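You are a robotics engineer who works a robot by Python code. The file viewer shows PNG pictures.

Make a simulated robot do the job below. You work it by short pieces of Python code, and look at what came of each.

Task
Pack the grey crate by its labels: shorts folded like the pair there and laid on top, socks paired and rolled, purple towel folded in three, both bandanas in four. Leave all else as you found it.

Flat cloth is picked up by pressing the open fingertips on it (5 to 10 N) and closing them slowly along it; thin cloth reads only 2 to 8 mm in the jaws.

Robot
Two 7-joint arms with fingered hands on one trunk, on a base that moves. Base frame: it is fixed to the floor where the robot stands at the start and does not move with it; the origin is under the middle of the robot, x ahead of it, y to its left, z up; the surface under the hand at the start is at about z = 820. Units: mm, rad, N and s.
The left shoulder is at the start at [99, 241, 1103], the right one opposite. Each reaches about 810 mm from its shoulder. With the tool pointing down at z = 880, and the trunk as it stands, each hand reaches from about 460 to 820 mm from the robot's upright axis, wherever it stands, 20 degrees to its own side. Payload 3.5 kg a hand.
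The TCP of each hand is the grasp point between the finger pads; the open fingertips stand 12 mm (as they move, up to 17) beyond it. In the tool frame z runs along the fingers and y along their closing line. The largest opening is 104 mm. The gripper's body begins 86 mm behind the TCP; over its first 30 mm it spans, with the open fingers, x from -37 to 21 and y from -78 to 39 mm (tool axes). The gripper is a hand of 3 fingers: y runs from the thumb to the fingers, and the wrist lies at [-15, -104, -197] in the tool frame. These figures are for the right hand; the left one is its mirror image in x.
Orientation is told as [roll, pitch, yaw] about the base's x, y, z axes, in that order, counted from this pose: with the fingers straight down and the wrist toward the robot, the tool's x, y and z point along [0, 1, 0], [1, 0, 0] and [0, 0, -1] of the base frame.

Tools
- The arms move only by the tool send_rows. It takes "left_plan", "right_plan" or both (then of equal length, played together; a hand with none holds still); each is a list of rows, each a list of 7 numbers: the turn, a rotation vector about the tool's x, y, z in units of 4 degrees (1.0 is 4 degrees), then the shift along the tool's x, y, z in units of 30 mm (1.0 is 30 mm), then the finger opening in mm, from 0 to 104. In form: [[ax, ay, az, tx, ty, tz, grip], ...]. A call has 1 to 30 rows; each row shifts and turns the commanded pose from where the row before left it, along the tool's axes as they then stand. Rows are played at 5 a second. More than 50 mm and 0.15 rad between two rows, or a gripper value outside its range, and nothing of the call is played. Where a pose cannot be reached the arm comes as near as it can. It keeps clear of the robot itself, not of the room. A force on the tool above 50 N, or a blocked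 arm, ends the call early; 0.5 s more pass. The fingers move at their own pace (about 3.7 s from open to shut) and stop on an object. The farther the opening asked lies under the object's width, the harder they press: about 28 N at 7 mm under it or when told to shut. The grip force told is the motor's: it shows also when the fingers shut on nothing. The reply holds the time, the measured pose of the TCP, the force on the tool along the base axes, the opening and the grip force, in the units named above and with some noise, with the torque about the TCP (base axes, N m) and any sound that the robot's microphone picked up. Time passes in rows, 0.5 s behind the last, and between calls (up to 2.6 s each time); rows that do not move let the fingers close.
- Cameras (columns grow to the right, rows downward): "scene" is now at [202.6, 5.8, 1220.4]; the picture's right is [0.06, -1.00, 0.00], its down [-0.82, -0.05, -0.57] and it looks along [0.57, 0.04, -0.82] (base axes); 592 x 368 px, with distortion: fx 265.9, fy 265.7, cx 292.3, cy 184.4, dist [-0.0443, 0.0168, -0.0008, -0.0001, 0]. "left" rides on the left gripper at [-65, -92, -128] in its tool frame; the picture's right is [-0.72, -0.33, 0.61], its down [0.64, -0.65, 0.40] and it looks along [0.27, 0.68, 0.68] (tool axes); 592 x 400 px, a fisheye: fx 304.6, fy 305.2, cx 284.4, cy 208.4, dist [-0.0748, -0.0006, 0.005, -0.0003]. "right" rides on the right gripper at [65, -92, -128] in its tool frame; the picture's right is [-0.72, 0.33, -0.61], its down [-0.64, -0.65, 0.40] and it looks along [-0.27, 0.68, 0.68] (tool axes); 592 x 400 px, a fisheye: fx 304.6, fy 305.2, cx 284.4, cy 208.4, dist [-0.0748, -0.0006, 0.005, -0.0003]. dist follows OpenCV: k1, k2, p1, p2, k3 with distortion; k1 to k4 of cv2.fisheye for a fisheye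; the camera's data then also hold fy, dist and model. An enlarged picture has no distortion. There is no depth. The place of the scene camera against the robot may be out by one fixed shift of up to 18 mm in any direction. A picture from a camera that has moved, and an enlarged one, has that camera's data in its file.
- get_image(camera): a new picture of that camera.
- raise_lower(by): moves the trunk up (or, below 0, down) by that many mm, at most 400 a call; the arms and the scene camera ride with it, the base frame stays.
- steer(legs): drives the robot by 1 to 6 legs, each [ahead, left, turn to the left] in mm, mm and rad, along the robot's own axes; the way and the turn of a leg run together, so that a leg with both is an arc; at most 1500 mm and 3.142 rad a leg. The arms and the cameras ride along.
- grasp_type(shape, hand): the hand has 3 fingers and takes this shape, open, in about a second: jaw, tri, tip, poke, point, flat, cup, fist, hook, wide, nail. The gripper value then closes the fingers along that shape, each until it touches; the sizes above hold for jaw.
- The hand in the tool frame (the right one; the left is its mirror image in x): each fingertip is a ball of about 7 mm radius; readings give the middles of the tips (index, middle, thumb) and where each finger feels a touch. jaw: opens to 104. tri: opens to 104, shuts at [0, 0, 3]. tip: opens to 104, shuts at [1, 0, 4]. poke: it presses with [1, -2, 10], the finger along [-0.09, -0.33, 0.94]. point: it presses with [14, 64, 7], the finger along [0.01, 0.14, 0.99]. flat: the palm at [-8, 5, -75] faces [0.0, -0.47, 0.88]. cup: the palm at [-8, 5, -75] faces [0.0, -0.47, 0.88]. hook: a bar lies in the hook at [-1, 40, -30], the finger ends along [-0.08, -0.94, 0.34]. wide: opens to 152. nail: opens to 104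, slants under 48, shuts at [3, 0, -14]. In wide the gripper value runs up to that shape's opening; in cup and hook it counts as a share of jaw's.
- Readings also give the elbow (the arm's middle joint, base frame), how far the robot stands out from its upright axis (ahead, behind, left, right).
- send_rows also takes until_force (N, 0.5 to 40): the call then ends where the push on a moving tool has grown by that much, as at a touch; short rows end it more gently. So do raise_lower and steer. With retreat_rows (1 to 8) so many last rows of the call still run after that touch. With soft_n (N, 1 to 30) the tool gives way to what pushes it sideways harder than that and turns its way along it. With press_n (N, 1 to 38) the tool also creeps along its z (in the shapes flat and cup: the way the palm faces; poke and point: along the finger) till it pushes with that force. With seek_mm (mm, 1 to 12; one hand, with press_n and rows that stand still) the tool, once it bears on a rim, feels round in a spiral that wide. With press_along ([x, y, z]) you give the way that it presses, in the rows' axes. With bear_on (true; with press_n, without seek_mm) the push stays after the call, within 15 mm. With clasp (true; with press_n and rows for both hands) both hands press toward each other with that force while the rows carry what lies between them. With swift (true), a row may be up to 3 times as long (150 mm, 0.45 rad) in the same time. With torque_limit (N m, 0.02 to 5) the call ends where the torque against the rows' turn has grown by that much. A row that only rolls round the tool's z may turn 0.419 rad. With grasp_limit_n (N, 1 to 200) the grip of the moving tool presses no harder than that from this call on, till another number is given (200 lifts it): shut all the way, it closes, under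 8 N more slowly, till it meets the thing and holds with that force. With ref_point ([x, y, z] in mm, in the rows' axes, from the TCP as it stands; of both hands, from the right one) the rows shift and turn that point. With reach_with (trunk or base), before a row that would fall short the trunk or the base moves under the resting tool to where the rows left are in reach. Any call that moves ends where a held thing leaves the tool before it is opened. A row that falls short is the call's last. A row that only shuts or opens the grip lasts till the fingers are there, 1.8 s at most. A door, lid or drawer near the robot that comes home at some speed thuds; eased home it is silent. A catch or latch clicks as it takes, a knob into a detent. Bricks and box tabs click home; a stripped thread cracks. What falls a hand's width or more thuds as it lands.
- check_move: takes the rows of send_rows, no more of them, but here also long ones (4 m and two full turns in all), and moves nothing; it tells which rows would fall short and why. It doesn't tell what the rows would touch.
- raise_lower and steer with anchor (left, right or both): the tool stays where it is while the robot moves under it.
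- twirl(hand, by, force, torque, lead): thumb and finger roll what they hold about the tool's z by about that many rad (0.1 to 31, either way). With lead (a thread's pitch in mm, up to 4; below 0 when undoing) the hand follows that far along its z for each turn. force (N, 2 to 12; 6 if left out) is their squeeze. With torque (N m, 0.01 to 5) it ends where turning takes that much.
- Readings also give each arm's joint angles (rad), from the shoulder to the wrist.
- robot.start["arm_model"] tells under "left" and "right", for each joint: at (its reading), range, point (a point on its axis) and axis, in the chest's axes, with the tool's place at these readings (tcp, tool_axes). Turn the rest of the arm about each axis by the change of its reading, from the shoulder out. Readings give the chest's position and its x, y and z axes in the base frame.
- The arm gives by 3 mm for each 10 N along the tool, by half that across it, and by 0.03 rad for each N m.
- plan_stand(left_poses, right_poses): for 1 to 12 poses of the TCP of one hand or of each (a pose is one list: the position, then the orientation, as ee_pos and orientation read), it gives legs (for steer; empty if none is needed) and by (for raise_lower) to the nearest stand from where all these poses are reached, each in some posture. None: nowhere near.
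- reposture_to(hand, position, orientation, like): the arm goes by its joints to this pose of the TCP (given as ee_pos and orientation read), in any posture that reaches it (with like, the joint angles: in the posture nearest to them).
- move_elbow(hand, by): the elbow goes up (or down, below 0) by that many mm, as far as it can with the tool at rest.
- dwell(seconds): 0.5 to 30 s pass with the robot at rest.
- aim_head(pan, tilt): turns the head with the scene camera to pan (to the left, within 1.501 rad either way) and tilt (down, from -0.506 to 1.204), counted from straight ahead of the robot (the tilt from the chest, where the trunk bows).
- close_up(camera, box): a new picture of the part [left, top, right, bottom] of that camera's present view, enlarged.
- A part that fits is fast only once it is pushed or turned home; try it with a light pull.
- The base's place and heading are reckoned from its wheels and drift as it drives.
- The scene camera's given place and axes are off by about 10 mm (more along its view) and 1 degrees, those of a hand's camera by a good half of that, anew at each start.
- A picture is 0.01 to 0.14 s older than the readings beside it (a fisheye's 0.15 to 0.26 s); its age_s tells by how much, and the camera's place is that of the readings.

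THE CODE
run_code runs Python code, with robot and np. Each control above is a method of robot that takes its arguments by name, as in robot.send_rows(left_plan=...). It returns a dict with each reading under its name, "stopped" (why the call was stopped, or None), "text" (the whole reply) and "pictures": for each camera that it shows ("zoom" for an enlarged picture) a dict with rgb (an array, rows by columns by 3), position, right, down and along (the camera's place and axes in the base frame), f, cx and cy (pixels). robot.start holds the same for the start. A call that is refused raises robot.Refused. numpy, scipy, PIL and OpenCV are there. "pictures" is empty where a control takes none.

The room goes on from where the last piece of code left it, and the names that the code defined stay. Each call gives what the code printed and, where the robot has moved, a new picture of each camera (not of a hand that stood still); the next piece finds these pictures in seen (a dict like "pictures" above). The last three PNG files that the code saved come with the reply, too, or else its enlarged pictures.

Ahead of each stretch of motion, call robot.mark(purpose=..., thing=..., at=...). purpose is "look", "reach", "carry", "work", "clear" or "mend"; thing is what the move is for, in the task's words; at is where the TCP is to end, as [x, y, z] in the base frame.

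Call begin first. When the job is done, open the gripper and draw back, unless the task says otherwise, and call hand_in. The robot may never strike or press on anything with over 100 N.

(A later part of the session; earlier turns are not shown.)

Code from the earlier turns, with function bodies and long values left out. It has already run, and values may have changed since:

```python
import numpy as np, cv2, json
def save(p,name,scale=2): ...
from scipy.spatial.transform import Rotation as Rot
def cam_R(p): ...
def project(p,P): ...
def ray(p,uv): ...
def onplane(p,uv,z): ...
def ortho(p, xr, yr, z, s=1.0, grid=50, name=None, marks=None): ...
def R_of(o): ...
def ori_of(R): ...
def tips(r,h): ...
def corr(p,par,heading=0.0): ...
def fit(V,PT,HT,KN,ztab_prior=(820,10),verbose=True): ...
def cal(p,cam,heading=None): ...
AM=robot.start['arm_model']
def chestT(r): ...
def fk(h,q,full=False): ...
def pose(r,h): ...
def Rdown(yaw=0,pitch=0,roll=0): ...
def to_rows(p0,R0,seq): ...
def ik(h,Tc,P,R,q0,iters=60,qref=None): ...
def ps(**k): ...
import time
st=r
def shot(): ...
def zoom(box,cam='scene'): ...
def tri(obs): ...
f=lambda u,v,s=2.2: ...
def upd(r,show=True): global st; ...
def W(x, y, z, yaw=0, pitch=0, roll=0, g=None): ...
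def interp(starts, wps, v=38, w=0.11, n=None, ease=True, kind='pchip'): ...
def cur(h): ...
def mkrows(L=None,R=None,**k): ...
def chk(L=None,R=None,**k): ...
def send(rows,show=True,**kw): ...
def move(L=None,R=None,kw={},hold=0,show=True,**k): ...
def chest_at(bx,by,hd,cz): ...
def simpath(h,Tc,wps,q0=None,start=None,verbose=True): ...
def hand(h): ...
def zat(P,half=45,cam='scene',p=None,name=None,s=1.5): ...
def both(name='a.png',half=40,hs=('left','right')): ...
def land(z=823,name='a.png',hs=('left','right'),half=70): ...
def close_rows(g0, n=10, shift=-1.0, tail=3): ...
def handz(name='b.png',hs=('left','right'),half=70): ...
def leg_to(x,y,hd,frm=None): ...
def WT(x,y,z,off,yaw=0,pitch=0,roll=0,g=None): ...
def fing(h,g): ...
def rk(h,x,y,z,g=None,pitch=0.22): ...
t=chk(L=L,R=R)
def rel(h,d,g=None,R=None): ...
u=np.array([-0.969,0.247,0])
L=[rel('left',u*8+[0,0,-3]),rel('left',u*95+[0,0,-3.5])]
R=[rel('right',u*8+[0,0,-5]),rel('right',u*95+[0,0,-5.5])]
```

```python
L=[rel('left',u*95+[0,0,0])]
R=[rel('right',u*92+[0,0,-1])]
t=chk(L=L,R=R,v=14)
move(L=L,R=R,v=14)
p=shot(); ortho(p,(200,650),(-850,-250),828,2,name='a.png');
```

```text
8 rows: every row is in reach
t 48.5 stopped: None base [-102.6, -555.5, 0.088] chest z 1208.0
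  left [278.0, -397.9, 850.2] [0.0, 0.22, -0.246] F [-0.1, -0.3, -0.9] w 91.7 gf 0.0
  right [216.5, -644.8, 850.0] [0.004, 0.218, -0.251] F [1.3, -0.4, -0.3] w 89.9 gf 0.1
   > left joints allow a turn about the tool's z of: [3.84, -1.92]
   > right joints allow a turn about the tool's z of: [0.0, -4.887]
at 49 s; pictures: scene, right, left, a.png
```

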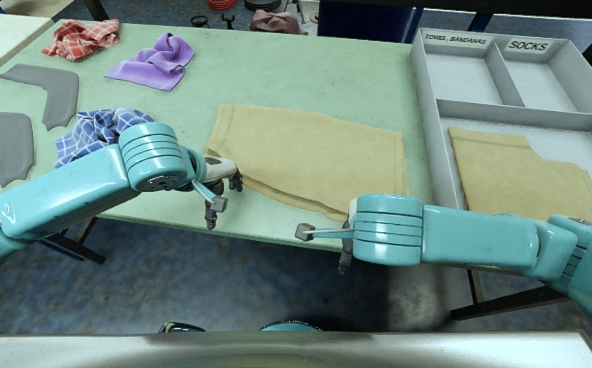

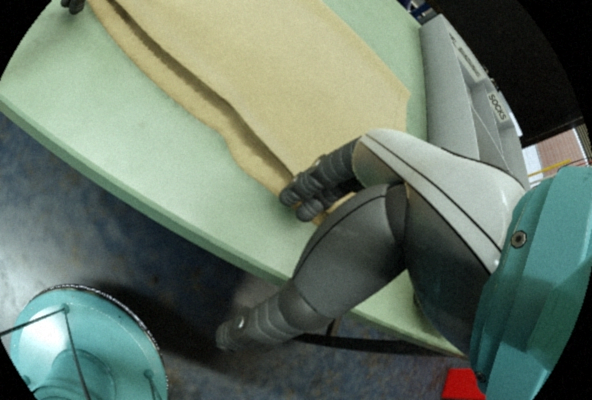

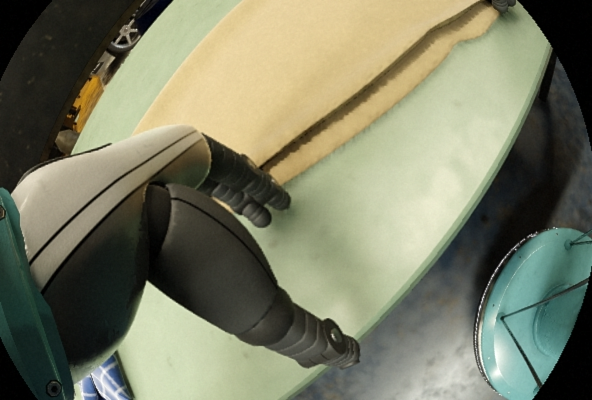

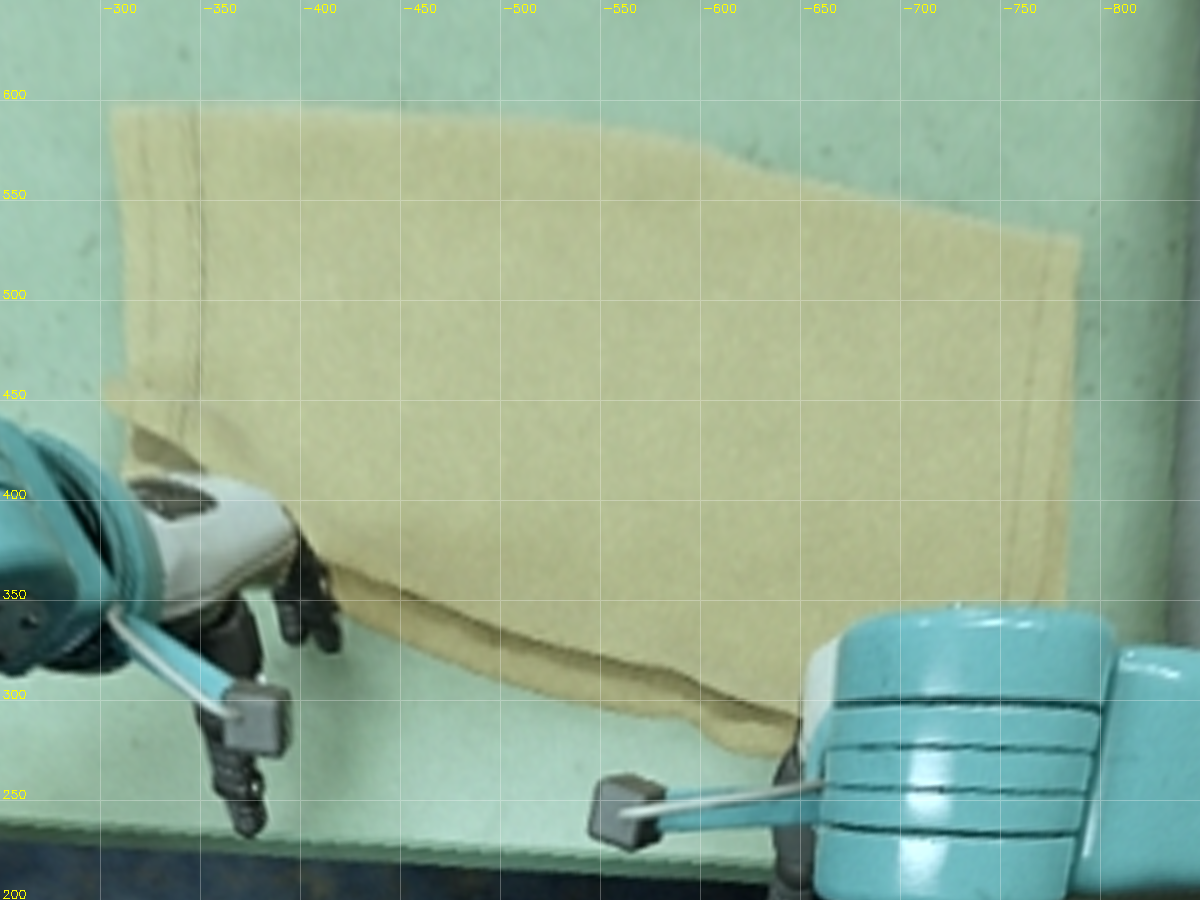

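```python
z=zoom([180,120,280,200]); save(z,'a.png',2)
z=zoom([20,0,330,240],'right'); save(z,'b.png',1.5)
```

```text
at 49 s; pictures: a.png, b.png
```

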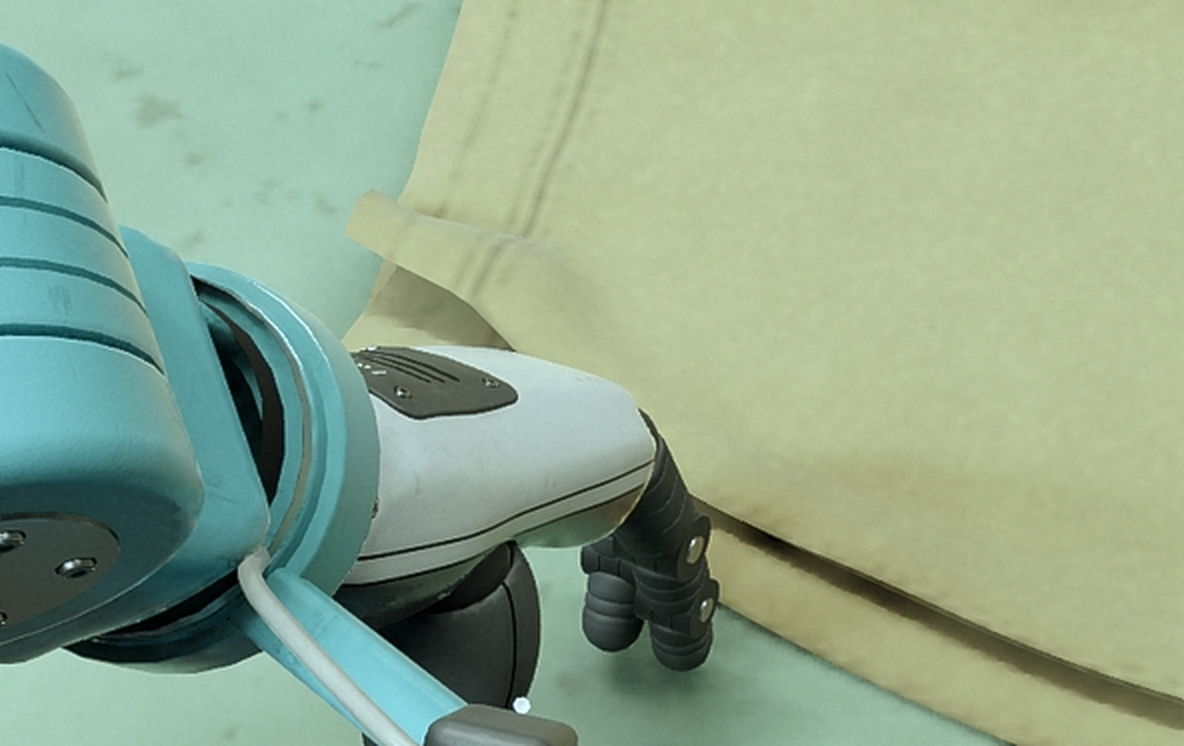

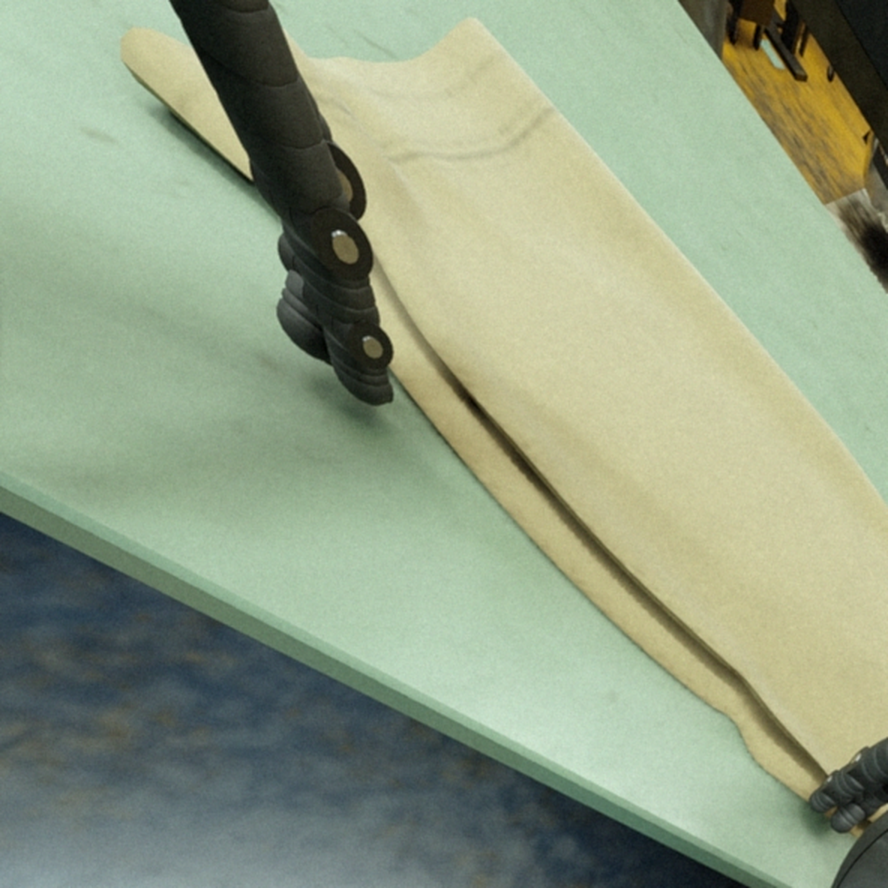

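```python
def xf(base,wps,dz=0):
    bx,by,bh=st['robot x, y, heading']; Rz=Rot.from_euler('z',bh-base[2]).as_matrix()
    return [(Rz@(P-np.array([base[0],base[1],0]))+np.array([bx,by,-dz]),Rz@R,g) for P,R,g in wps]
def chk_from(base,L=None,R=None,short=True):
    rows={}
    for h,w in(('left',L),('right',R)):
        if w:
            p,R0=pose(st,h); rows[h+'_plan']=to_rows(p,R0,[(P,RR,50) for P,RR,g in xf(base,w)])
    t=robot.check_move(**rows)['text']
    t='\n'.join(l.split('; with reach_with')[0] for l in t.split('\n') if 'fingertips at' not in l)
    return t
H=np.pi/2
for base in [(-20,-480,0),(40,-480,0),(40,-550,0),(80,-480,0),(40,-400,-0.3),(60,-300,-0.5)]:
    L1=[W(480,-300,950,-0.8),W(570,-338,836,-H),W(570,-230,960,-H),W(570,-480,1040,-H),W(570,-700,850,-H),W(570,-760,845,-H)]
    R1=[W(380,-550,950,0.8),W(420,-338,836,H),W(420,-230,960,H),W(420,-480,1040,H),W(420,-700,850,H),W(420,-760,845,H)]
    R2=[W(380,-550,950,-0.6),W(420,-338,836,-1.3),W(420,-230,960,-1.3),W(420,-480,1040,-1.3),W(420,-700,850,-1.3),W(420,-760,845,-1.3)]
    print(base,'\n opp:',chk_from(base,L1,R1),'\n same:',chk_from(base,L1,R2))
```

```text
(-20, -480, 0) 
 opp: left hand would fall short: row 5, 6 (row 5: the arm is stretched; short by 182.0 mm and 0.0 rad; no clear posture reaches the last pose from here; it does with the base 71.0 mm ahead and -71.0 to the left and the trunk moved by -150.0 
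 same: left hand would fall short: row 5, 6 (row 5: the arm is stretched; short by 182.0 mm and 0.0 rad; no clear posture reaches the last pose from here; it does with the base 71.0 mm ahead and -71.0 to the left and the trunk moved by -150.0
right hand would fall short: row 2, 3, 4 (row 2: joint 2, 6 at its end (1 is at the shoulder); short by 61.0 mm and 0.175 rad; another posture of the arm reaches the last pose
(40, -480, 0) 
 opp: left hand would fall short: row 5, 6 (row 5: joint 2 at its end (1 is at the shoulder); short by 61.0 mm and 0.0 rad; no clear posture reaches the last pose from here; it does with the base 100.0 mm ahead and 0.0 to the left and the trunk moved by -150.0
right hand would fall short: row 1 (row 1: joint 4 at its end (1 is at the shoulder); short by 62.0 mm and 0.628 rad; another posture of the arm reaches the last pose 
 same: left hand would fall short: row 5, 6 (row 5: joint 2 at its end (1 is at the shoulder); short by 61.0 mm and 0.0 rad; no clear posture reaches the last pose from here; it does with the base 100.0 mm ahead and 0.0 to the left and the trunk moved by -150.0
right hand would fall short: row 2, 3, 4, 5, 6 (row 2: joint 2, 6 at its end (1 is at the shoulder); short by 57.0 mm and 0.175 rad; another posture of the arm reaches the last pose
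(40, -550, 0) 
 opp: left hand would fall short: row 6 (row 6: joint 2 at its end (1 is at the shoulder); short by 53.0 mm and 0.0 rad; the last pose is in reach with the trunk moved by -200.0 mm
right hand would fall short: row 3 (row 3: joint 2 at its end (1 is at the shoulder); short by 58.0 mm and 0.0 rad; another posture of the arm reaches the last pose 
 same: left hand would fall short: row 6 (row 6: the arm is stretched; short by 59.0 mm and 0.0 rad; the last pose is in reach with the trunk moved by -200.0 mm
right hand would fall short: row 2, 3, 4, 5, 6 (row 2: joint 2, 6 at its end (1 is at the shoulder); short by 123.0 mm and 0.349 rad; another posture of the arm reaches the last pose
(80, -480, 0) 
 opp: left hand would fall short: row 5, 6 (row 5: joint 2 at its end (1 is at the shoulder); short by 16.0 mm and 0.0 rad; no clear posture reaches the last pose from here; it does with the base 71.0 mm ahead and -71.0 to the left
right hand would fall short: row 1, 2, 3, 4, 5 (row 1: joint 4 at its end (1 is at the shoulder); short by 79.0 mm and 0.82 rad; another posture of the arm reaches the last pose 
 same: left hand would fall short: row 5, 6 (row 5: the arm would meet the other arm; short by 32.0 mm and 0.0 rad; no clear posture reaches the last pose from here; it does with the base 71.0 mm ahead and -71.0 to the left
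right hand would fall short: row 1, 2, 3, 4, 5, 6 (row 1: the arm would meet the robot's body; short by 60.0 mm and 0.192 rad; another posture of the arm reaches the last pose
(40, -400, -0.3) 
 opp: left hand would fall short: row 5, 6 (row 5: the arm is stretched; short by 24.0 mm and 0.0 rad; the last pose is in reach with the trunk moved by -150.0 mm 
 same: left hand would fall short: row 5, 6 (row 5: the arm is stretched; short by 24.0 mm and 0.0 rad; the last pose is in reach with the trunk moved by -150.0 mm
right hand would fall short: row 2, 3, 4 (row 2: joint 2, 6 at its end (1 is at the shoulder); short by 65.0 mm and 0.192 rad; another posture of the arm reaches the last pose
(60, -300, -0.5) 
 opp: left hand would fall short: row 1, 5, 6 (row 1: joint 4 at its end (1 is at the shoulder); short by 27.0 mm and 0.035 rad; the last pose is in reach with the trunk moved by -200.0 mm 
 same: left hand would fall short: row 1, 5, 6 (row 1: joint 4 at its end (1 is at the shoulder); short by 27.0 mm and 0.052 rad; the last pose is in reach with the trunk moved by -200.0 mm
right hand would fall short: row 2, 3, 4 (row 2: joint 2, 6 at its end (1 is at the shoulder); short by 22.0 mm and 0.052 rad; another posture of the arm reaches the last pose
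at 49 s; pictures: scene
```

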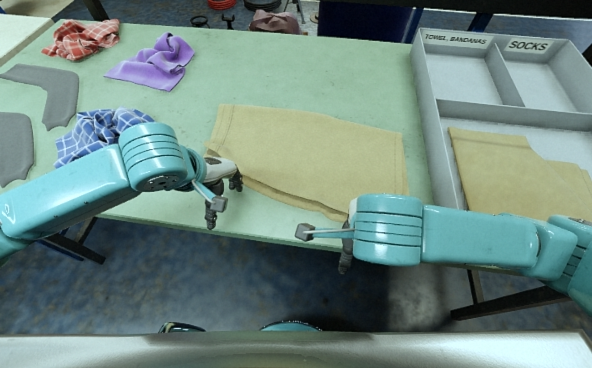

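```python
def rodv(a,th):
    a=np.asarray(a,float); th=np.asarray(th,float)
    K=np.array([[0,-a[2],a[1]],[a[2],0,-a[0]],[-a[1],a[0],0]])
    return np.eye(3)+np.sin(th)[...,None,None]*K+(1-np.cos(th))[...,None,None]*(K@K)
def sub1(a,u,v):
    up=u-a*(u@a)[...,None]; vp=v-a*(v@a)[...,None]
    return np.arctan2(np.cross(up,vp)@a,(up*vp).sum(-1))
def daven(R,a1,a2,a3):
    v=R@a3; c=a1@a2
    al=(c*(a2@a3)-v@a1)/(c*c-1); be=(c*(v@a1)-a2@a3)/(c*c-1); n=np.cross(a1,a2)
    g=np.sqrt(np.maximum(1-al**2-be**2-2*al*be*c,0)/(n@n)); out=[]
    for s in(1,-1):
        z=al[:,None]*a1+be*np.ones_like(al)[:,None]*a2 if np.ndim(be)==0 else al[:,None]*a1+be[:,None]*a2
        z=z+s*g[:,None]*n
        t2=sub1(a2,np.broadcast_to(a3,z.shape),z); t1=sub1(a1,z,v)
        R3=np.swapaxes(rodv(a1,t1)@rodv(a2,t2),1,2)@R
        t3=sub1(a3,np.broadcast_to(a2,z.shape),R3@a2)
        out.append(np.stack([t1,t2,t3],1))
    return out
ARM={}
for h in('left','right'):
    m=AM[h]; A=np.array(m['axis']); A/=np.linalg.norm(A,axis=1)[:,None]; Pn=np.array(m['point']); E=fk(h,m['at'])
    q4=np.linspace(m['range'][3][0],m['range'][3][1],200); W0=Pn[3]+rodv(A[3],q4-m['at'][3])@(Pn[5]-Pn[3]); d=np.linalg.norm(W0-Pn[1],axis=1); i=np.argmax(d)
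    ARM[h]=dict(A=A,P=Pn,E=E,at=np.array(m['at']),rng=np.array(m['range']),q4=q4[i:],d=d[i:],wt=E[:3,:3].T@(Pn[5]-E[:3,3]))
    print(h,d.max(),q4[i],d[-1],ARM[h]['wt'])
PSI=np.radians(np.arange(0,360,6.))
def aik(h,Tc,P,R):
    a=ARM[h]; Rc=Tc[:3,:3].T@R; Pc=Tc[:3,:3].T@(P-Tc[:3,3]); Wc=Pc+Rc@a['wt']; S=a['P'][1]; d=np.linalg.norm(Wc-S)
    if d>a['d'][0] or d<a['d'][-1]: return None,None,d
    q4=np.interp(d,a['d'][::-1],a['q4'][::-1]); R4=rodv(a['A'][3],q4-a['at'][3]); W0=a['P'][3]+R4@(a['P'][5]-a['P'][3])
    u0=(W0-S)/np.linalg.norm(W0-S); u=(Wc-S)/d; ax=np.cross(u0,u); s=np.linalg.norm(ax)
    Rs=rodv(u,PSI)@rodv(ax/max(s,1e-9),np.arctan2(s,u0@u))
    Rw=np.swapaxes(Rs@R4,1,2)@(Rc@a['E'][:3,:3].T)
    el=(S+Rs@(a['P'][3]-S))@Tc[:3,:3].T+Tc[:3,3]
    mid=a['rng'].mean(1); Q=[]
    for t in daven(Rs,*a['A'][:3]):
        for w in daven(Rw,*a['A'][4:]):
            q=np.c_[t,np.full(len(t),q4-a['at'][3]),w]+a['at']; Q.append((q-mid+np.pi)%(2*np.pi)-np.pi+mid)
    return np.vstack(Q),np.vstack([el]*4),d
def margin(h,Tc,P,R,ret=False):
    Q,el,d=aik(h,Tc,P,R); a=ARM[h]
    if Q is None:
        m=-min(abs(d-a['d'][0]),abs(d-a['d'][-1]))/100-0.01
        return (m,None) if ret else m
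    m=np.minimum(Q-a['rng'][:,0],a['rng'][:,1]-Q).min(1)
    m=np.minimum(m,(a['d'][0]-d)/100)
    ec=(el-Tc[:3,3])@Tc[:3,:3]; sg=1 if h=='left' else -1
    m=np.where((Q[:,5]<0.3)&(Q[:,2]<0.6)&(Q[:,2]>-2.2)&((sg*ec[:,1]>230)|(ec[:,0]>200))&(el[:,2]>930),m,-1)
    i=np.argmax(m); return (m[i],Q[i]) if ret else m[i]
for h in('left','right'):
    P,R=pose(st,h); Q,el,d=aik(h,chestT(st),P,R); i=np.argmin(np.abs(Q-st[h+'_joint angles']).sum(1)); print(Q[i],st[h+'_joint angles'],margin(h,chestT(st),P,R,True))
def edge_gap(x,y): return 255+0.046*y-x
def search(L,R,xs,ys,hs,czs=(1207,),top=6):
    out=[]
    for cz in czs:
      for x in xs:
        for y in ys:
            if edge_gap(x,y)<108: continue
            for hd in hs:
                Tc=chest_at(x,y,hd,cz); m=9; bound=sorted([o[0] for o in out])[-top] if len(out)>=top else -9
                for h,w in(('left',L),('right',R)):
                    for P,RR,g in (w or []):
                        m=min(m,margin(h,Tc,P,RR))
                        if m<bound: break
                    if m<bound: break
                if m>=bound: out.append((round(float(m),2),int(x),int(y),round(float(hd),2),cz))
    return sorted(out,reverse=True)[:top]
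t0=time.time()
L1=[W(570,-338,836,-H),W(570,-230,960,-H),W(570,-480,1040,-H),W(570,-700,850,-H),W(570,-760,845,-H)]
R1=[W(420,-338,836,H),W(420,-230,960,H),W(420,-480,1040,H),W(420,-700,850,H),W(420,-760,845,H)]
G=dict(xs=range(-100,140,40),ys=range(-600,0,50),hs=np.arange(-1.0,0.21,0.15))
print('opp',search(L1,R1,**G),time.time()-t0)
for yr in (0,-0.8,-1.3):
    R2=[(p,Rdown(yr),g) for p,_,g in R1]
    print(yr,search(L1,R2,**G))
Lc=[W(555,-510,836,-H),W(555,-530,1150,-H)]; Rc_=[W(335,-510,836,-H),W(335,-530,1150,-H)]
print('carry',search(Lc,Rc_,**G,czs=(1207,1307)))
```

```text
left 582.9326403494747 0.19681291457286432 234.94005243957528 [  15.165 -104.381 -197.216]
right 582.8956083115245 0.19681291457286432 234.96692588666997 [ -15.166 -104.39  -197.212]
[ 0.828  0.685 -1.116  2.175  0.609 -1.521  0.897] [0.798, 0.674, -1.079, 2.175, 0.599, -1.538, 0.873] (np.float64(0.3379294535012849), array([ 1.052,  0.743, -1.373,  2.175,  0.678, -1.406,  1.051]))
[ 0.722  0.575 -1.266  2.41   0.343 -2.023  1.728] [0.768, 0.585, -1.311, 2.41, 0.374, -2.009, 1.772] (np.float64(0.10285172308982782), array([ 1.288,  0.59 , -1.814,  2.41 ,  0.647, -1.78 ,  2.194]))
opp [(-0.04, 100, -400, -0.4, 1207), (-0.05, 100, -450, -0.25, 1207), (-0.05, 60, -600, 0.05, 1207), (-0.06, 100, -500, -0.1, 1207), (-0.07, 100, -350, -0.55, 1207), (-0.09, 100, -550, 0.05, 1207)] 2.454944133758545
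0 [(-0.15, 60, -550, -0.1, 1207), (-0.18, 100, -300, -0.7, 1207), (-0.19, 100, -250, -0.85, 1207), (-0.19, 20, -500, -0.25, 1207), (-0.21, 100, -250, -1.0, 1207), (-0.24, 100, -350, -0.55, 1207)]
-0.8 [(-0.19, 100, -450, -0.25, 1207), (-0.24, 60, -450, -0.25, 1207), (-0.29, 100, -500, 0.05, 1207), (-0.32, 100, -500, -0.1, 1207), (-0.33, 100, -200, -1.0, 1207), (-0.33, -20, -300, -1.0, 1207)]
-1.3 [(-0.25, 20, -250, -1.0, 1207), (-0.31, 100, -450, -0.1, 1207), (-0.33, 100, -400, -0.4, 1207), (-0.35, 60, -350, -0.55, 1207), (-0.36, 100, -400, -0.25, 1207), (-0.41, 20, -300, -0.85, 1207)]
carry [(0.51, 100, -50, -1.0, 1207), (0.45, 100, -100, -1.0, 1207), (0.44, 100, -100, -0.85, 1207), (0.42, 60, -100, -0.85, 1207), (0.4, 100, -150, -1.0, 1307), (0.4, 60, -150, -0.85, 1207)]
at 49 s; pictures: none, as the robot has not moved
```

```python
robot.mark(purpose="mend",thing="shorts",at=[320,-335,852])
def rk2(x,y,z,g=None): return WT(x,y,z,fing('left',90),yaw=0.0,pitch=0.22,g=g)
L=[rel('left',[25,15,48]),rk2(440,-345,890),rk2(488,-333,868),rk2(490,-333,840),rk2(440,-334,836.5),rk2(372,-336,836)]
R=[rel('right',[45,-12,25]),W(330,-690,900,-0.2,0.1),W(380,-720,925,-0.15,0.0,g=60),W(410,-735,945,-0.1,0,g=50),W(425,-745,955,-0.1,0,g=44),W(430,-750,960,-0.1,0,g=44)]
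t=chk(L=L,R=R,v=22)
if 'every' in t:
    move(L=L,R=R,v=22)
    z=zoom([170,80,430,250]); ortho(z,(220,620),(-830,-280),830,2.2,name='a.png')
```

```text
18 rows: every row is in reach
t 52.5 stopped: None base [-102.6, -555.5, 0.088] chest z 1208.1
  left [322.5, -339.2, 851.4] [0.004, 0.218, -0.002] F [-0.3, 0.2, -0.3] w 91.7 gf 0.1
  right [429.5, -749.7, 960.6] [0.002, -0.004, -0.103] F [0.4, 0.5, -0.6] w 41.6 gf 0.0
   > left joints allow a turn about the tool's z of: [3.665, -2.094]
   > right joints allow a turn about the tool's z of: [1.92, -3.84]
at 53 s; pictures: scene, right, left, a.png
```

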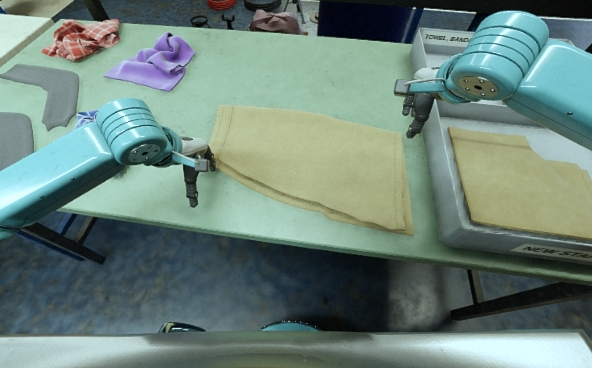

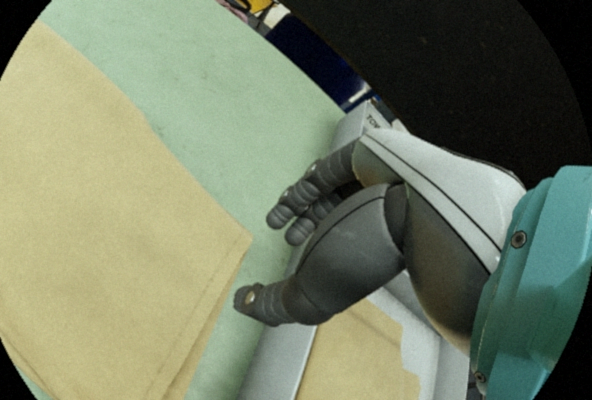

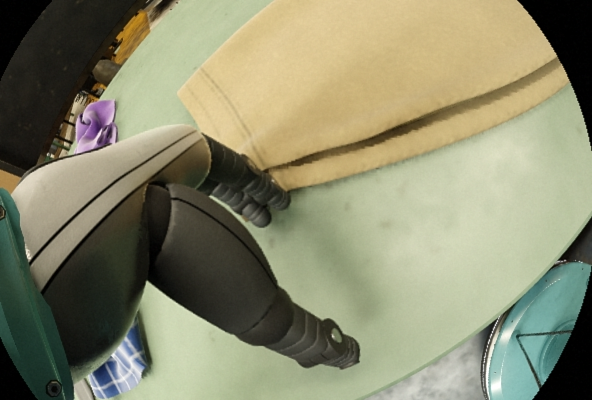

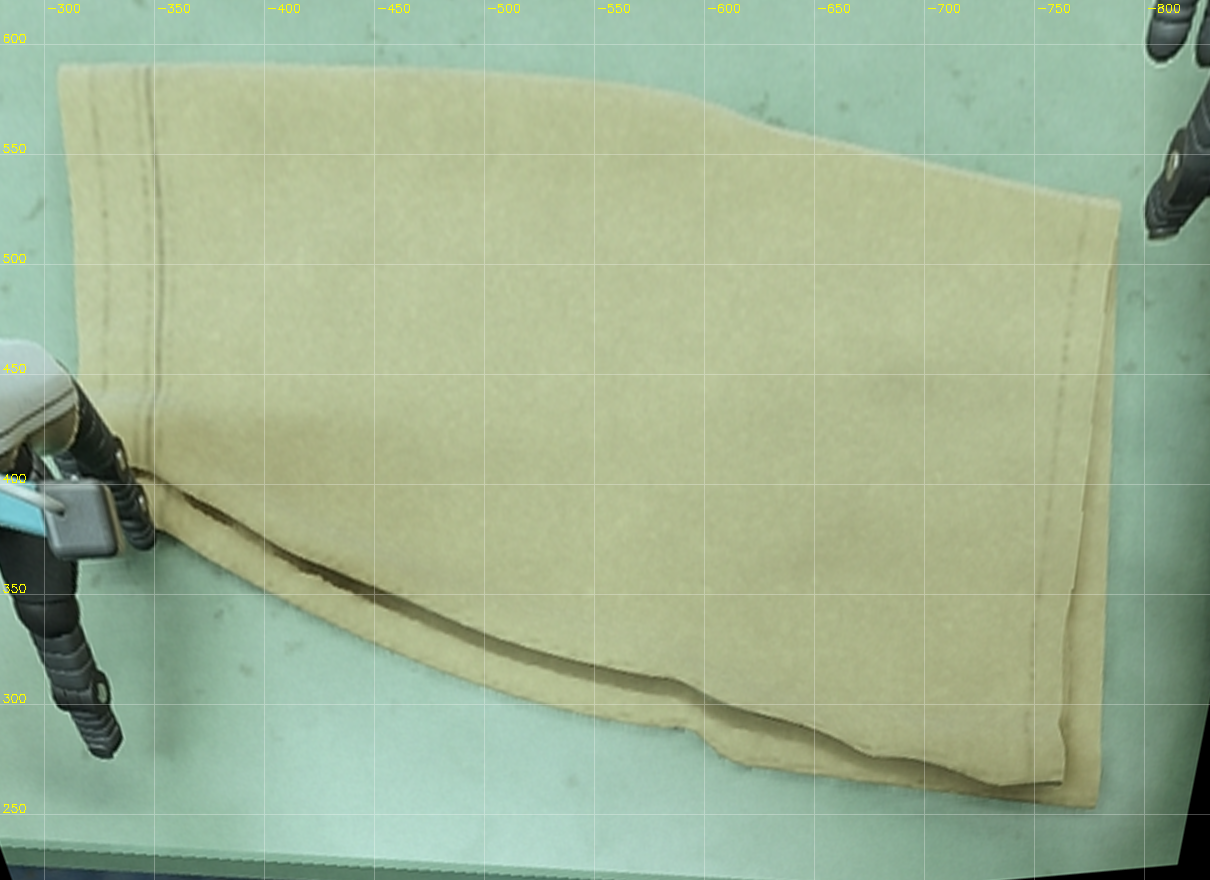

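```python
for yl,yr in((-1.57,-0.85),(-1.4,-0.7),(-1.3,-0.6)):
    L1=[W(570,-335,836,yl),W(570,-360,1015,yl),W(570,-465,1020,yl),W(570,-675,850,yl),W(570,-760,840,yl)]
    R1=[W(425,-340,836,yr),W(425,-360,1015,yr),W(425,-465,1020,yr),W(425,-675,850,yr),W(425,-760,840,yr)]
    G=dict(xs=range(-60,141,20),ys=range(-500,100,25),hs=np.arange(-1.2,0.01,0.1))
    print(yl,yr,search(L1,R1,**G))
    print('   w/o sweep',search(L1[:-1],R1[:-1],**G))
```

```text
-1.57 -0.85 [(-0.04, 120, -225, -1.0, 1207), (-0.04, 120, -250, -0.9, 1207), (-0.05, 120, -200, -1.1, 1207), (-0.05, 120, -275, -0.8, 1207), (-0.06, 120, -175, -1.2, 1207), (-0.06, 120, -300, -0.7, 1207)]
   w/o sweep [(0.16, 140, -150, -1.0, 1207), (0.15, 120, -125, -1.1, 1207), (0.15, 120, -150, -1.0, 1207), (0.14, 140, -125, -1.1, 1207), (0.13, 140, -100, -1.2, 1207), (0.13, 120, -175, -0.9, 1207)]
-1.4 -0.7 [(0.01, 120, -250, -0.9, 1207), (-0.0, 120, -275, -0.8, 1207), (-0.01, 120, -225, -1.0, 1207), (-0.01, 120, -300, -0.7, 1207), (-0.02, 120, -325, -0.6, 1207), (-0.02, 100, -225, -1.0, 1207)]
   w/o sweep [(0.19, 120, -200, -0.8, 1207), (0.18, 120, -175, -0.9, 1207), (0.17, 120, -225, -0.7, 1207), (0.16, 120, -150, -1.0, 1207), (0.15, 120, -225, -0.8, 1207), (0.15, 100, -125, -1.1, 1207)]
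-1.3 -0.6 [(0.03, 120, -275, -0.8, 1207), (0.02, 120, -300, -0.7, 1207), (0.02, 100, -250, -0.9, 1207), (0.02, 100, -275, -0.8, 1207), (0.01, 120, -325, -0.6, 1207), (0.01, 100, -225, -1.0, 1207)]
   w/o sweep [(0.2, 120, -225, -0.7, 1207), (0.18, 120, -200, -0.8, 1207), (0.18, 120, -250, -0.6, 1207), (0.18, 100, -150, -1.0, 1207), (0.18, 100, -225, -0.8, 1207), (0.18, 100, -250, -0.7, 1207)]
at 53 s; pictures: none, as the robot has not moved
```

```python
robot.mark(purpose="reach",thing="shorts",at=[570,-338,836])
move(L=[W(335,-342,895,-0.1,0.15,g=70),W(385,-350,955,-0.45,0,g=40)],show=False)
upd(robot.steer(legs=[leg_to(90,-100,-0.9)]))
upd(robot.aim_head(pan=0.2,tilt=0.92),False)
p=shot(); ortho(p,(200,700),(-850,-150),830,1.8,name='a.png');
```

```text
t 57.6 stopped: None base [91.7, -102.3, -0.935] chest z 1207.3
  left [518.9, -415.0, 954.5] [-0.005, -0.002, -1.478] F [-0.3, 0.1, -1.0] w 40.2 gf 0.0
  right [198.8, -659.1, 960.2] [0.002, -0.004, -1.133] F [0.0, 0.2, -0.1] w 41.6 gf 0.1
   > cut short: leg 1
at 59 s; pictures: scene, right, left, a.png
```

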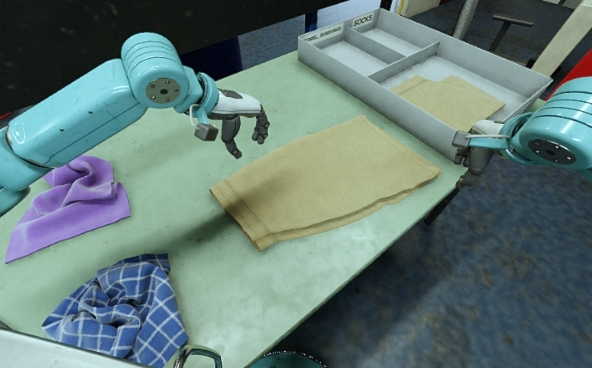

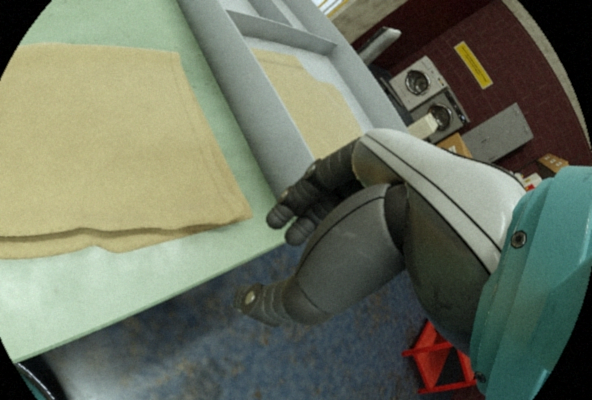

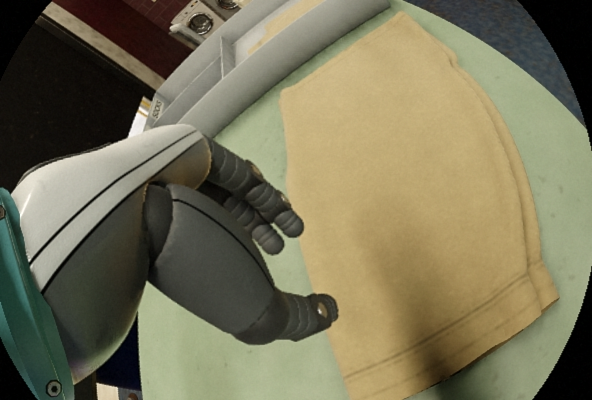

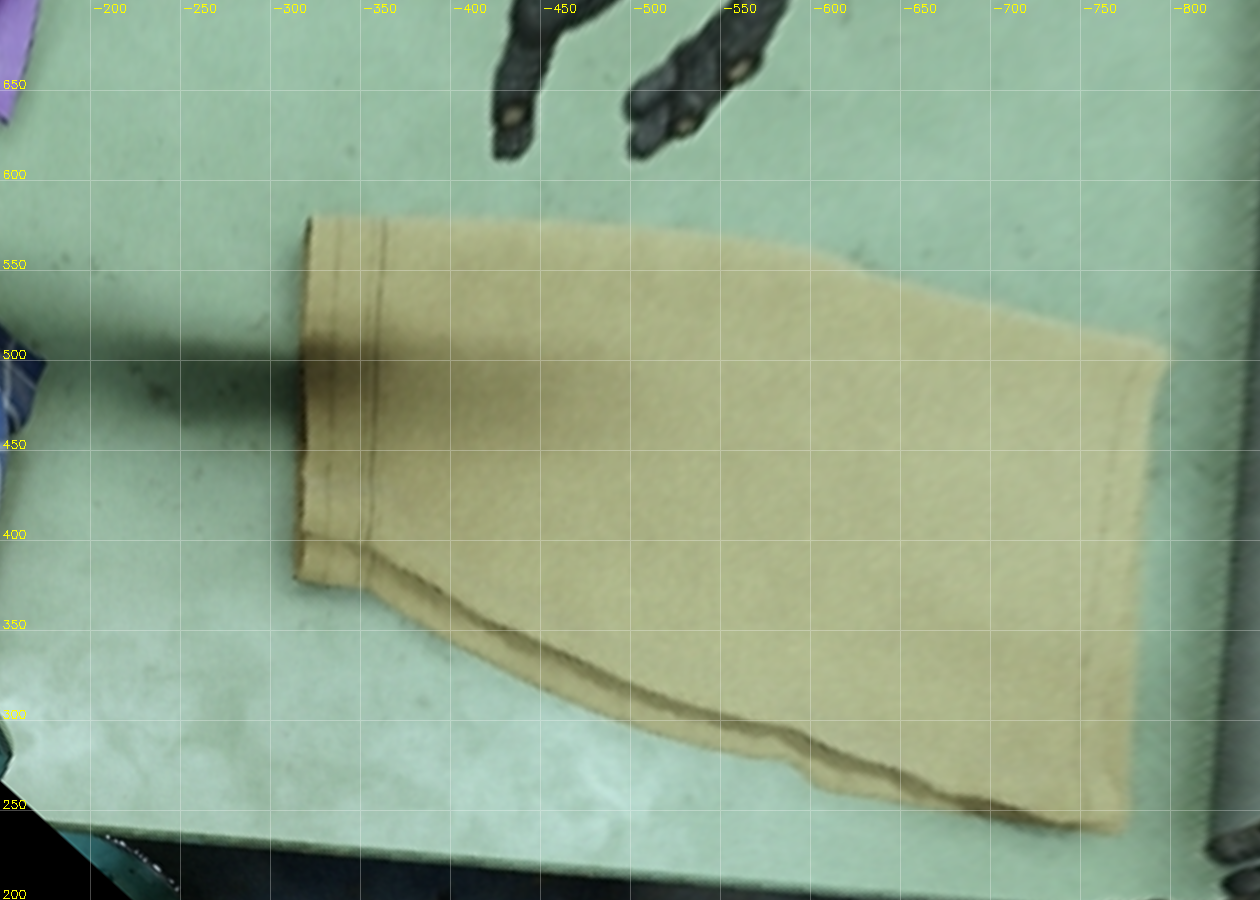

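```python
robot.mark(purpose="reach",thing="shorts",at=[550,-353,836])
L=[W(535,-385,925,-1.52),W(548,-358,890,-1.56),W(549,-353,860,-1.57,g=42)]
R=[W(300,-520,945,-1.02),W(415,-368,895,-0.93),W(431,-347,860,-0.92,g=42)]
t=chk(L=L,R=R)
if 'every' in t:
    move(L=L,R=R,hold=1); land(z=830); both('b.png')
```

```text
12 rows: every row is in reach
t 61.7 stopped: None base [92.0, -102.0, -0.935] chest z 1207.3
  left [549.1, -353.5, 859.8] [0.002, 0.0, -1.569] F [0.1, -0.2, -0.2] w 42.0 gf 0.2
  right [430.7, -346.8, 859.8] [0.002, 0.002, -0.923] F [0.4, -0.4, -0.3] w 41.3 gf 0.0
   > left joints allow a turn about the tool's z of: [3.142, -1.396]
   > right joints allow a turn about the tool's z of: [0.698, -2.793]
at 62 s; pictures: scene, right, left, a.png, b.png
```

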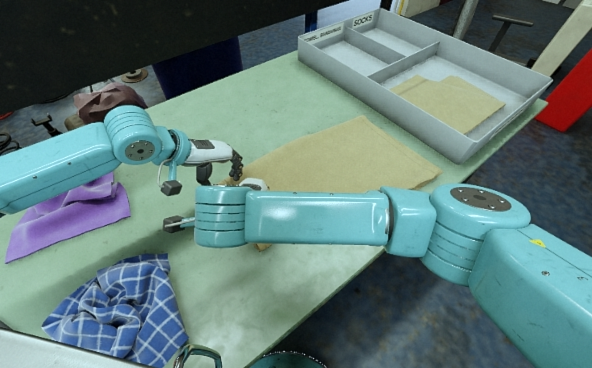

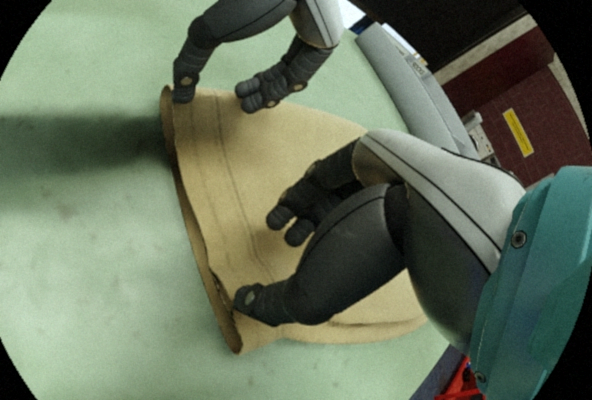

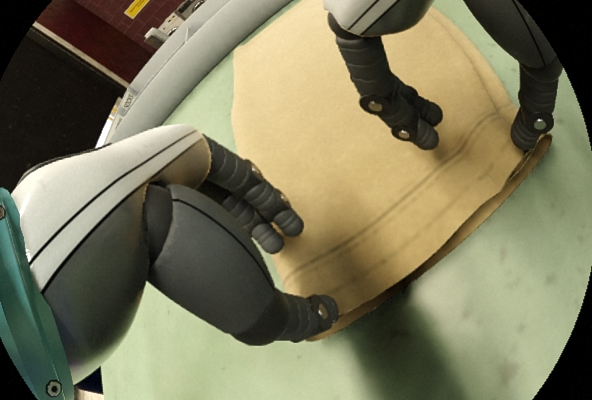

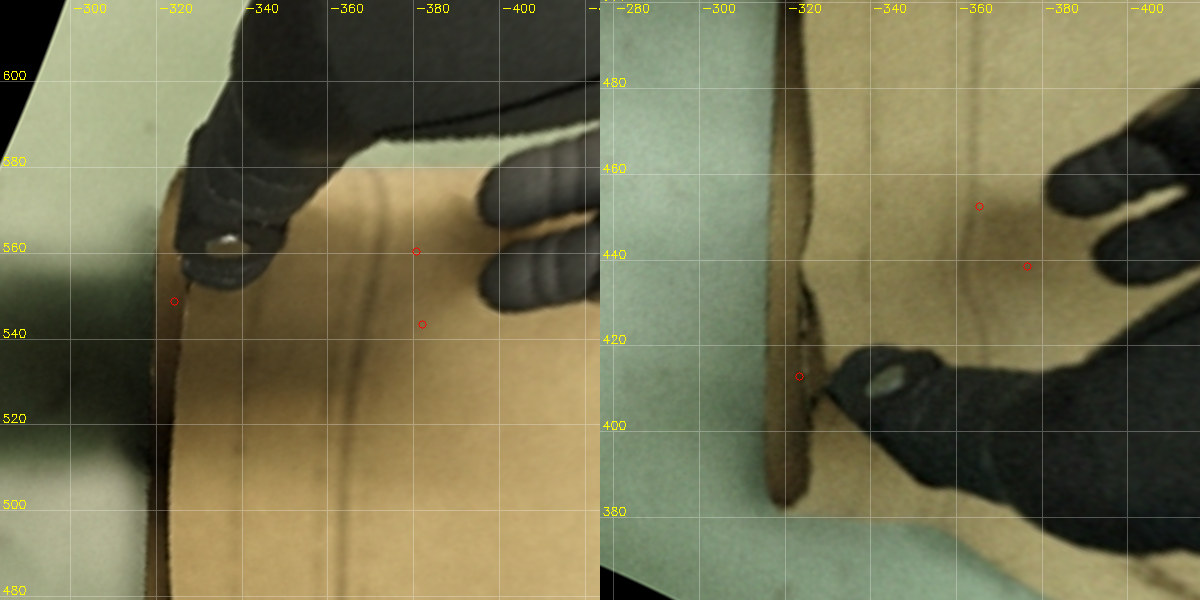

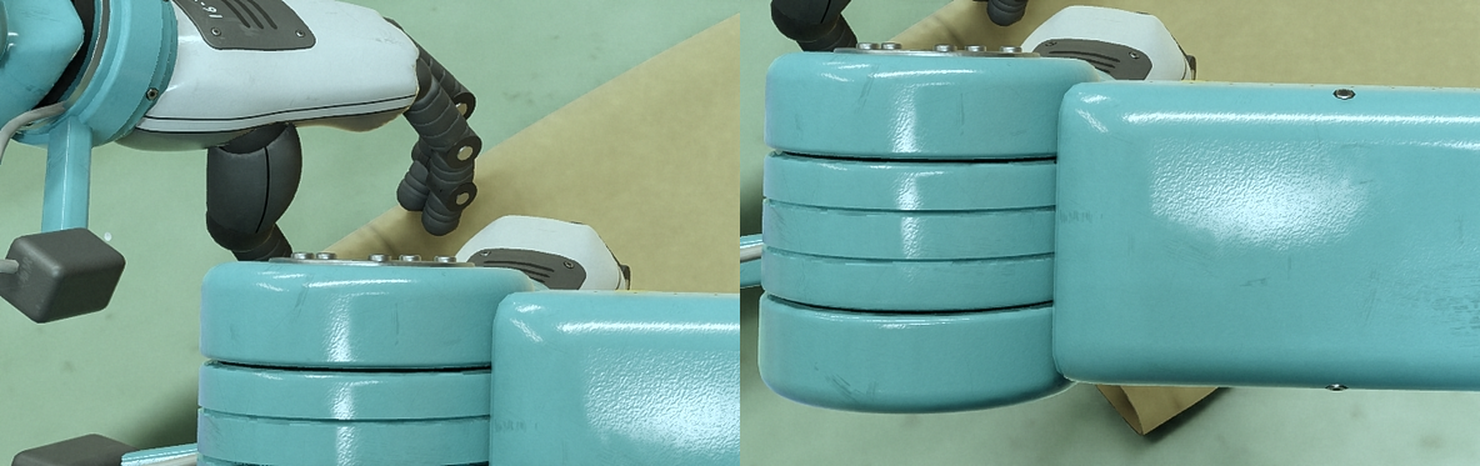

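```python
def pinch(targets,press=7,n=9,shift=0.0,settle=4,show=True,**kw):
    # targets: {h:(P,R,g)} pose just above contact; one call: descend, press, close
    rows,_=mkrows(L=[targets['left']] if 'left' in targets else None,R=[targets['right']] if 'right' in targets else None,v=9,ease=False)
    for k in rows:
        g=rows[k][-1][6]; s=shift[k[:-5]] if isinstance(shift,dict) else shift
        rows[k]+=[[0,0,0,0,0,0,g]]*settle+close_rows(g,n,s,2)
    return send(rows,show,press_n=press,**kw)
pinch({'left':W(549,-361,843,-1.57,g=42),'right':W(434,-354,843,-0.92,g=42)},press=8)
handz(half=80)
```

```text
t 67.6 stopped: None base [92.0, -102.0, -0.935] chest z 1207.4
  left [547.3, -362.1, 834.1] [0.0, -0.009, -1.574] F [-0.9, -0.6, 8.7] w 7.0 gf 27.5
  right [435.2, -354.8, 835.4] [0.0, -0.012, -0.916] F [0.8, -1.2, 9.0] w 6.6 gf 28.4
   > left joints allow a turn about the tool's z of: [3.142, -1.571]
   > right joints allow a turn about the tool's z of: [0.698, -1.396]
at 68 s; pictures: scene, right, left, b.png
```

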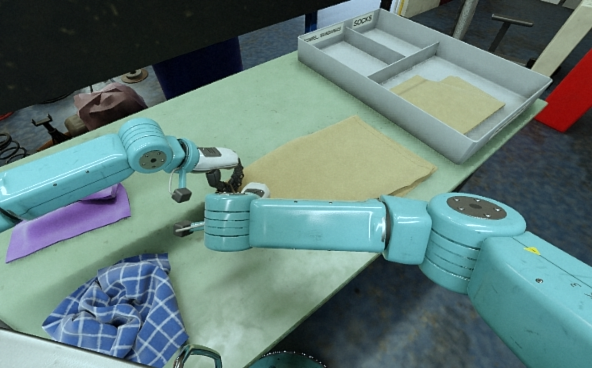

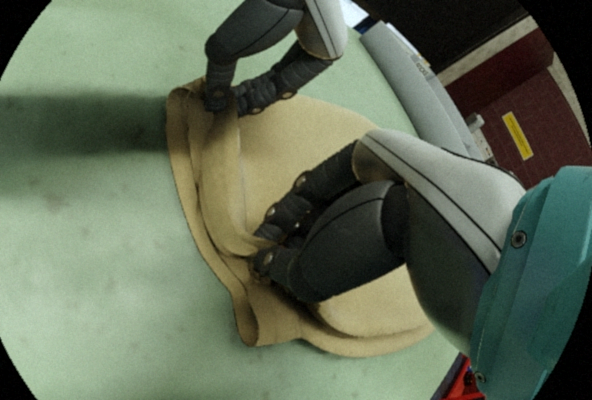

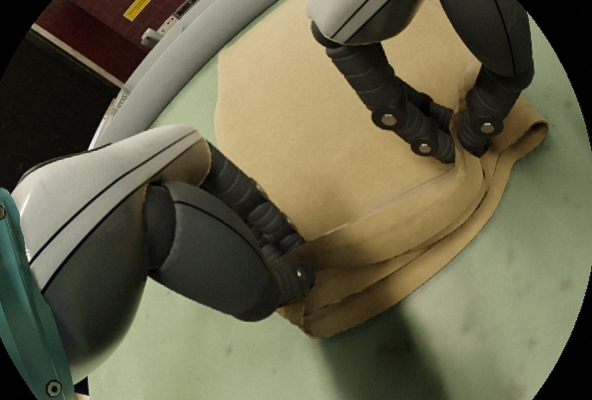

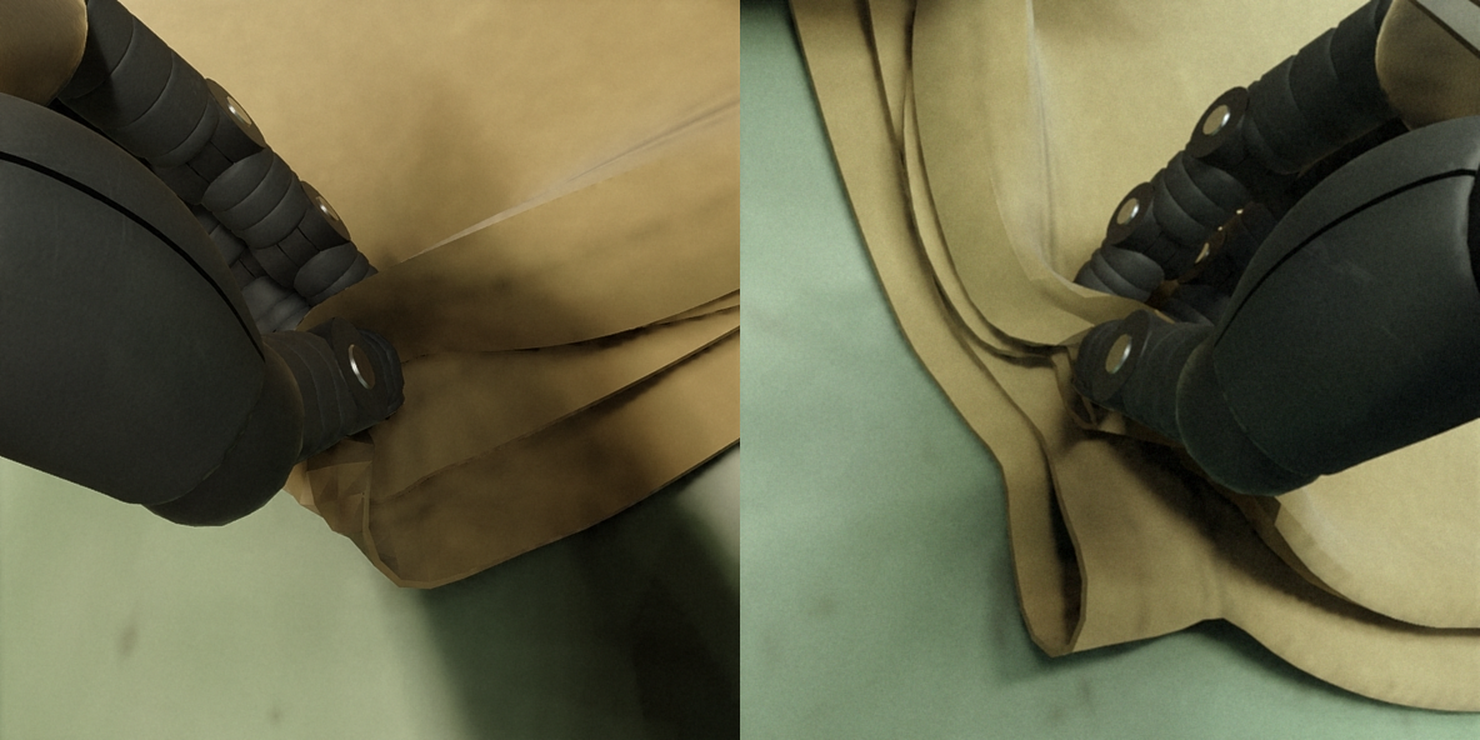

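```python
a=ortho(hand('right'),(340,600),(-440,-270),824,3.6,grid=20,name='a.png',marks=tips(st,'right'))
b=ortho(hand('left'),(340,600),(-440,-270),824,3.6,grid=20,name='a.png',marks=tips(st,'left'))
save(np.hstack([a,b]),'a.png',1)
```

```text
at 68 s; pictures: a.png
```

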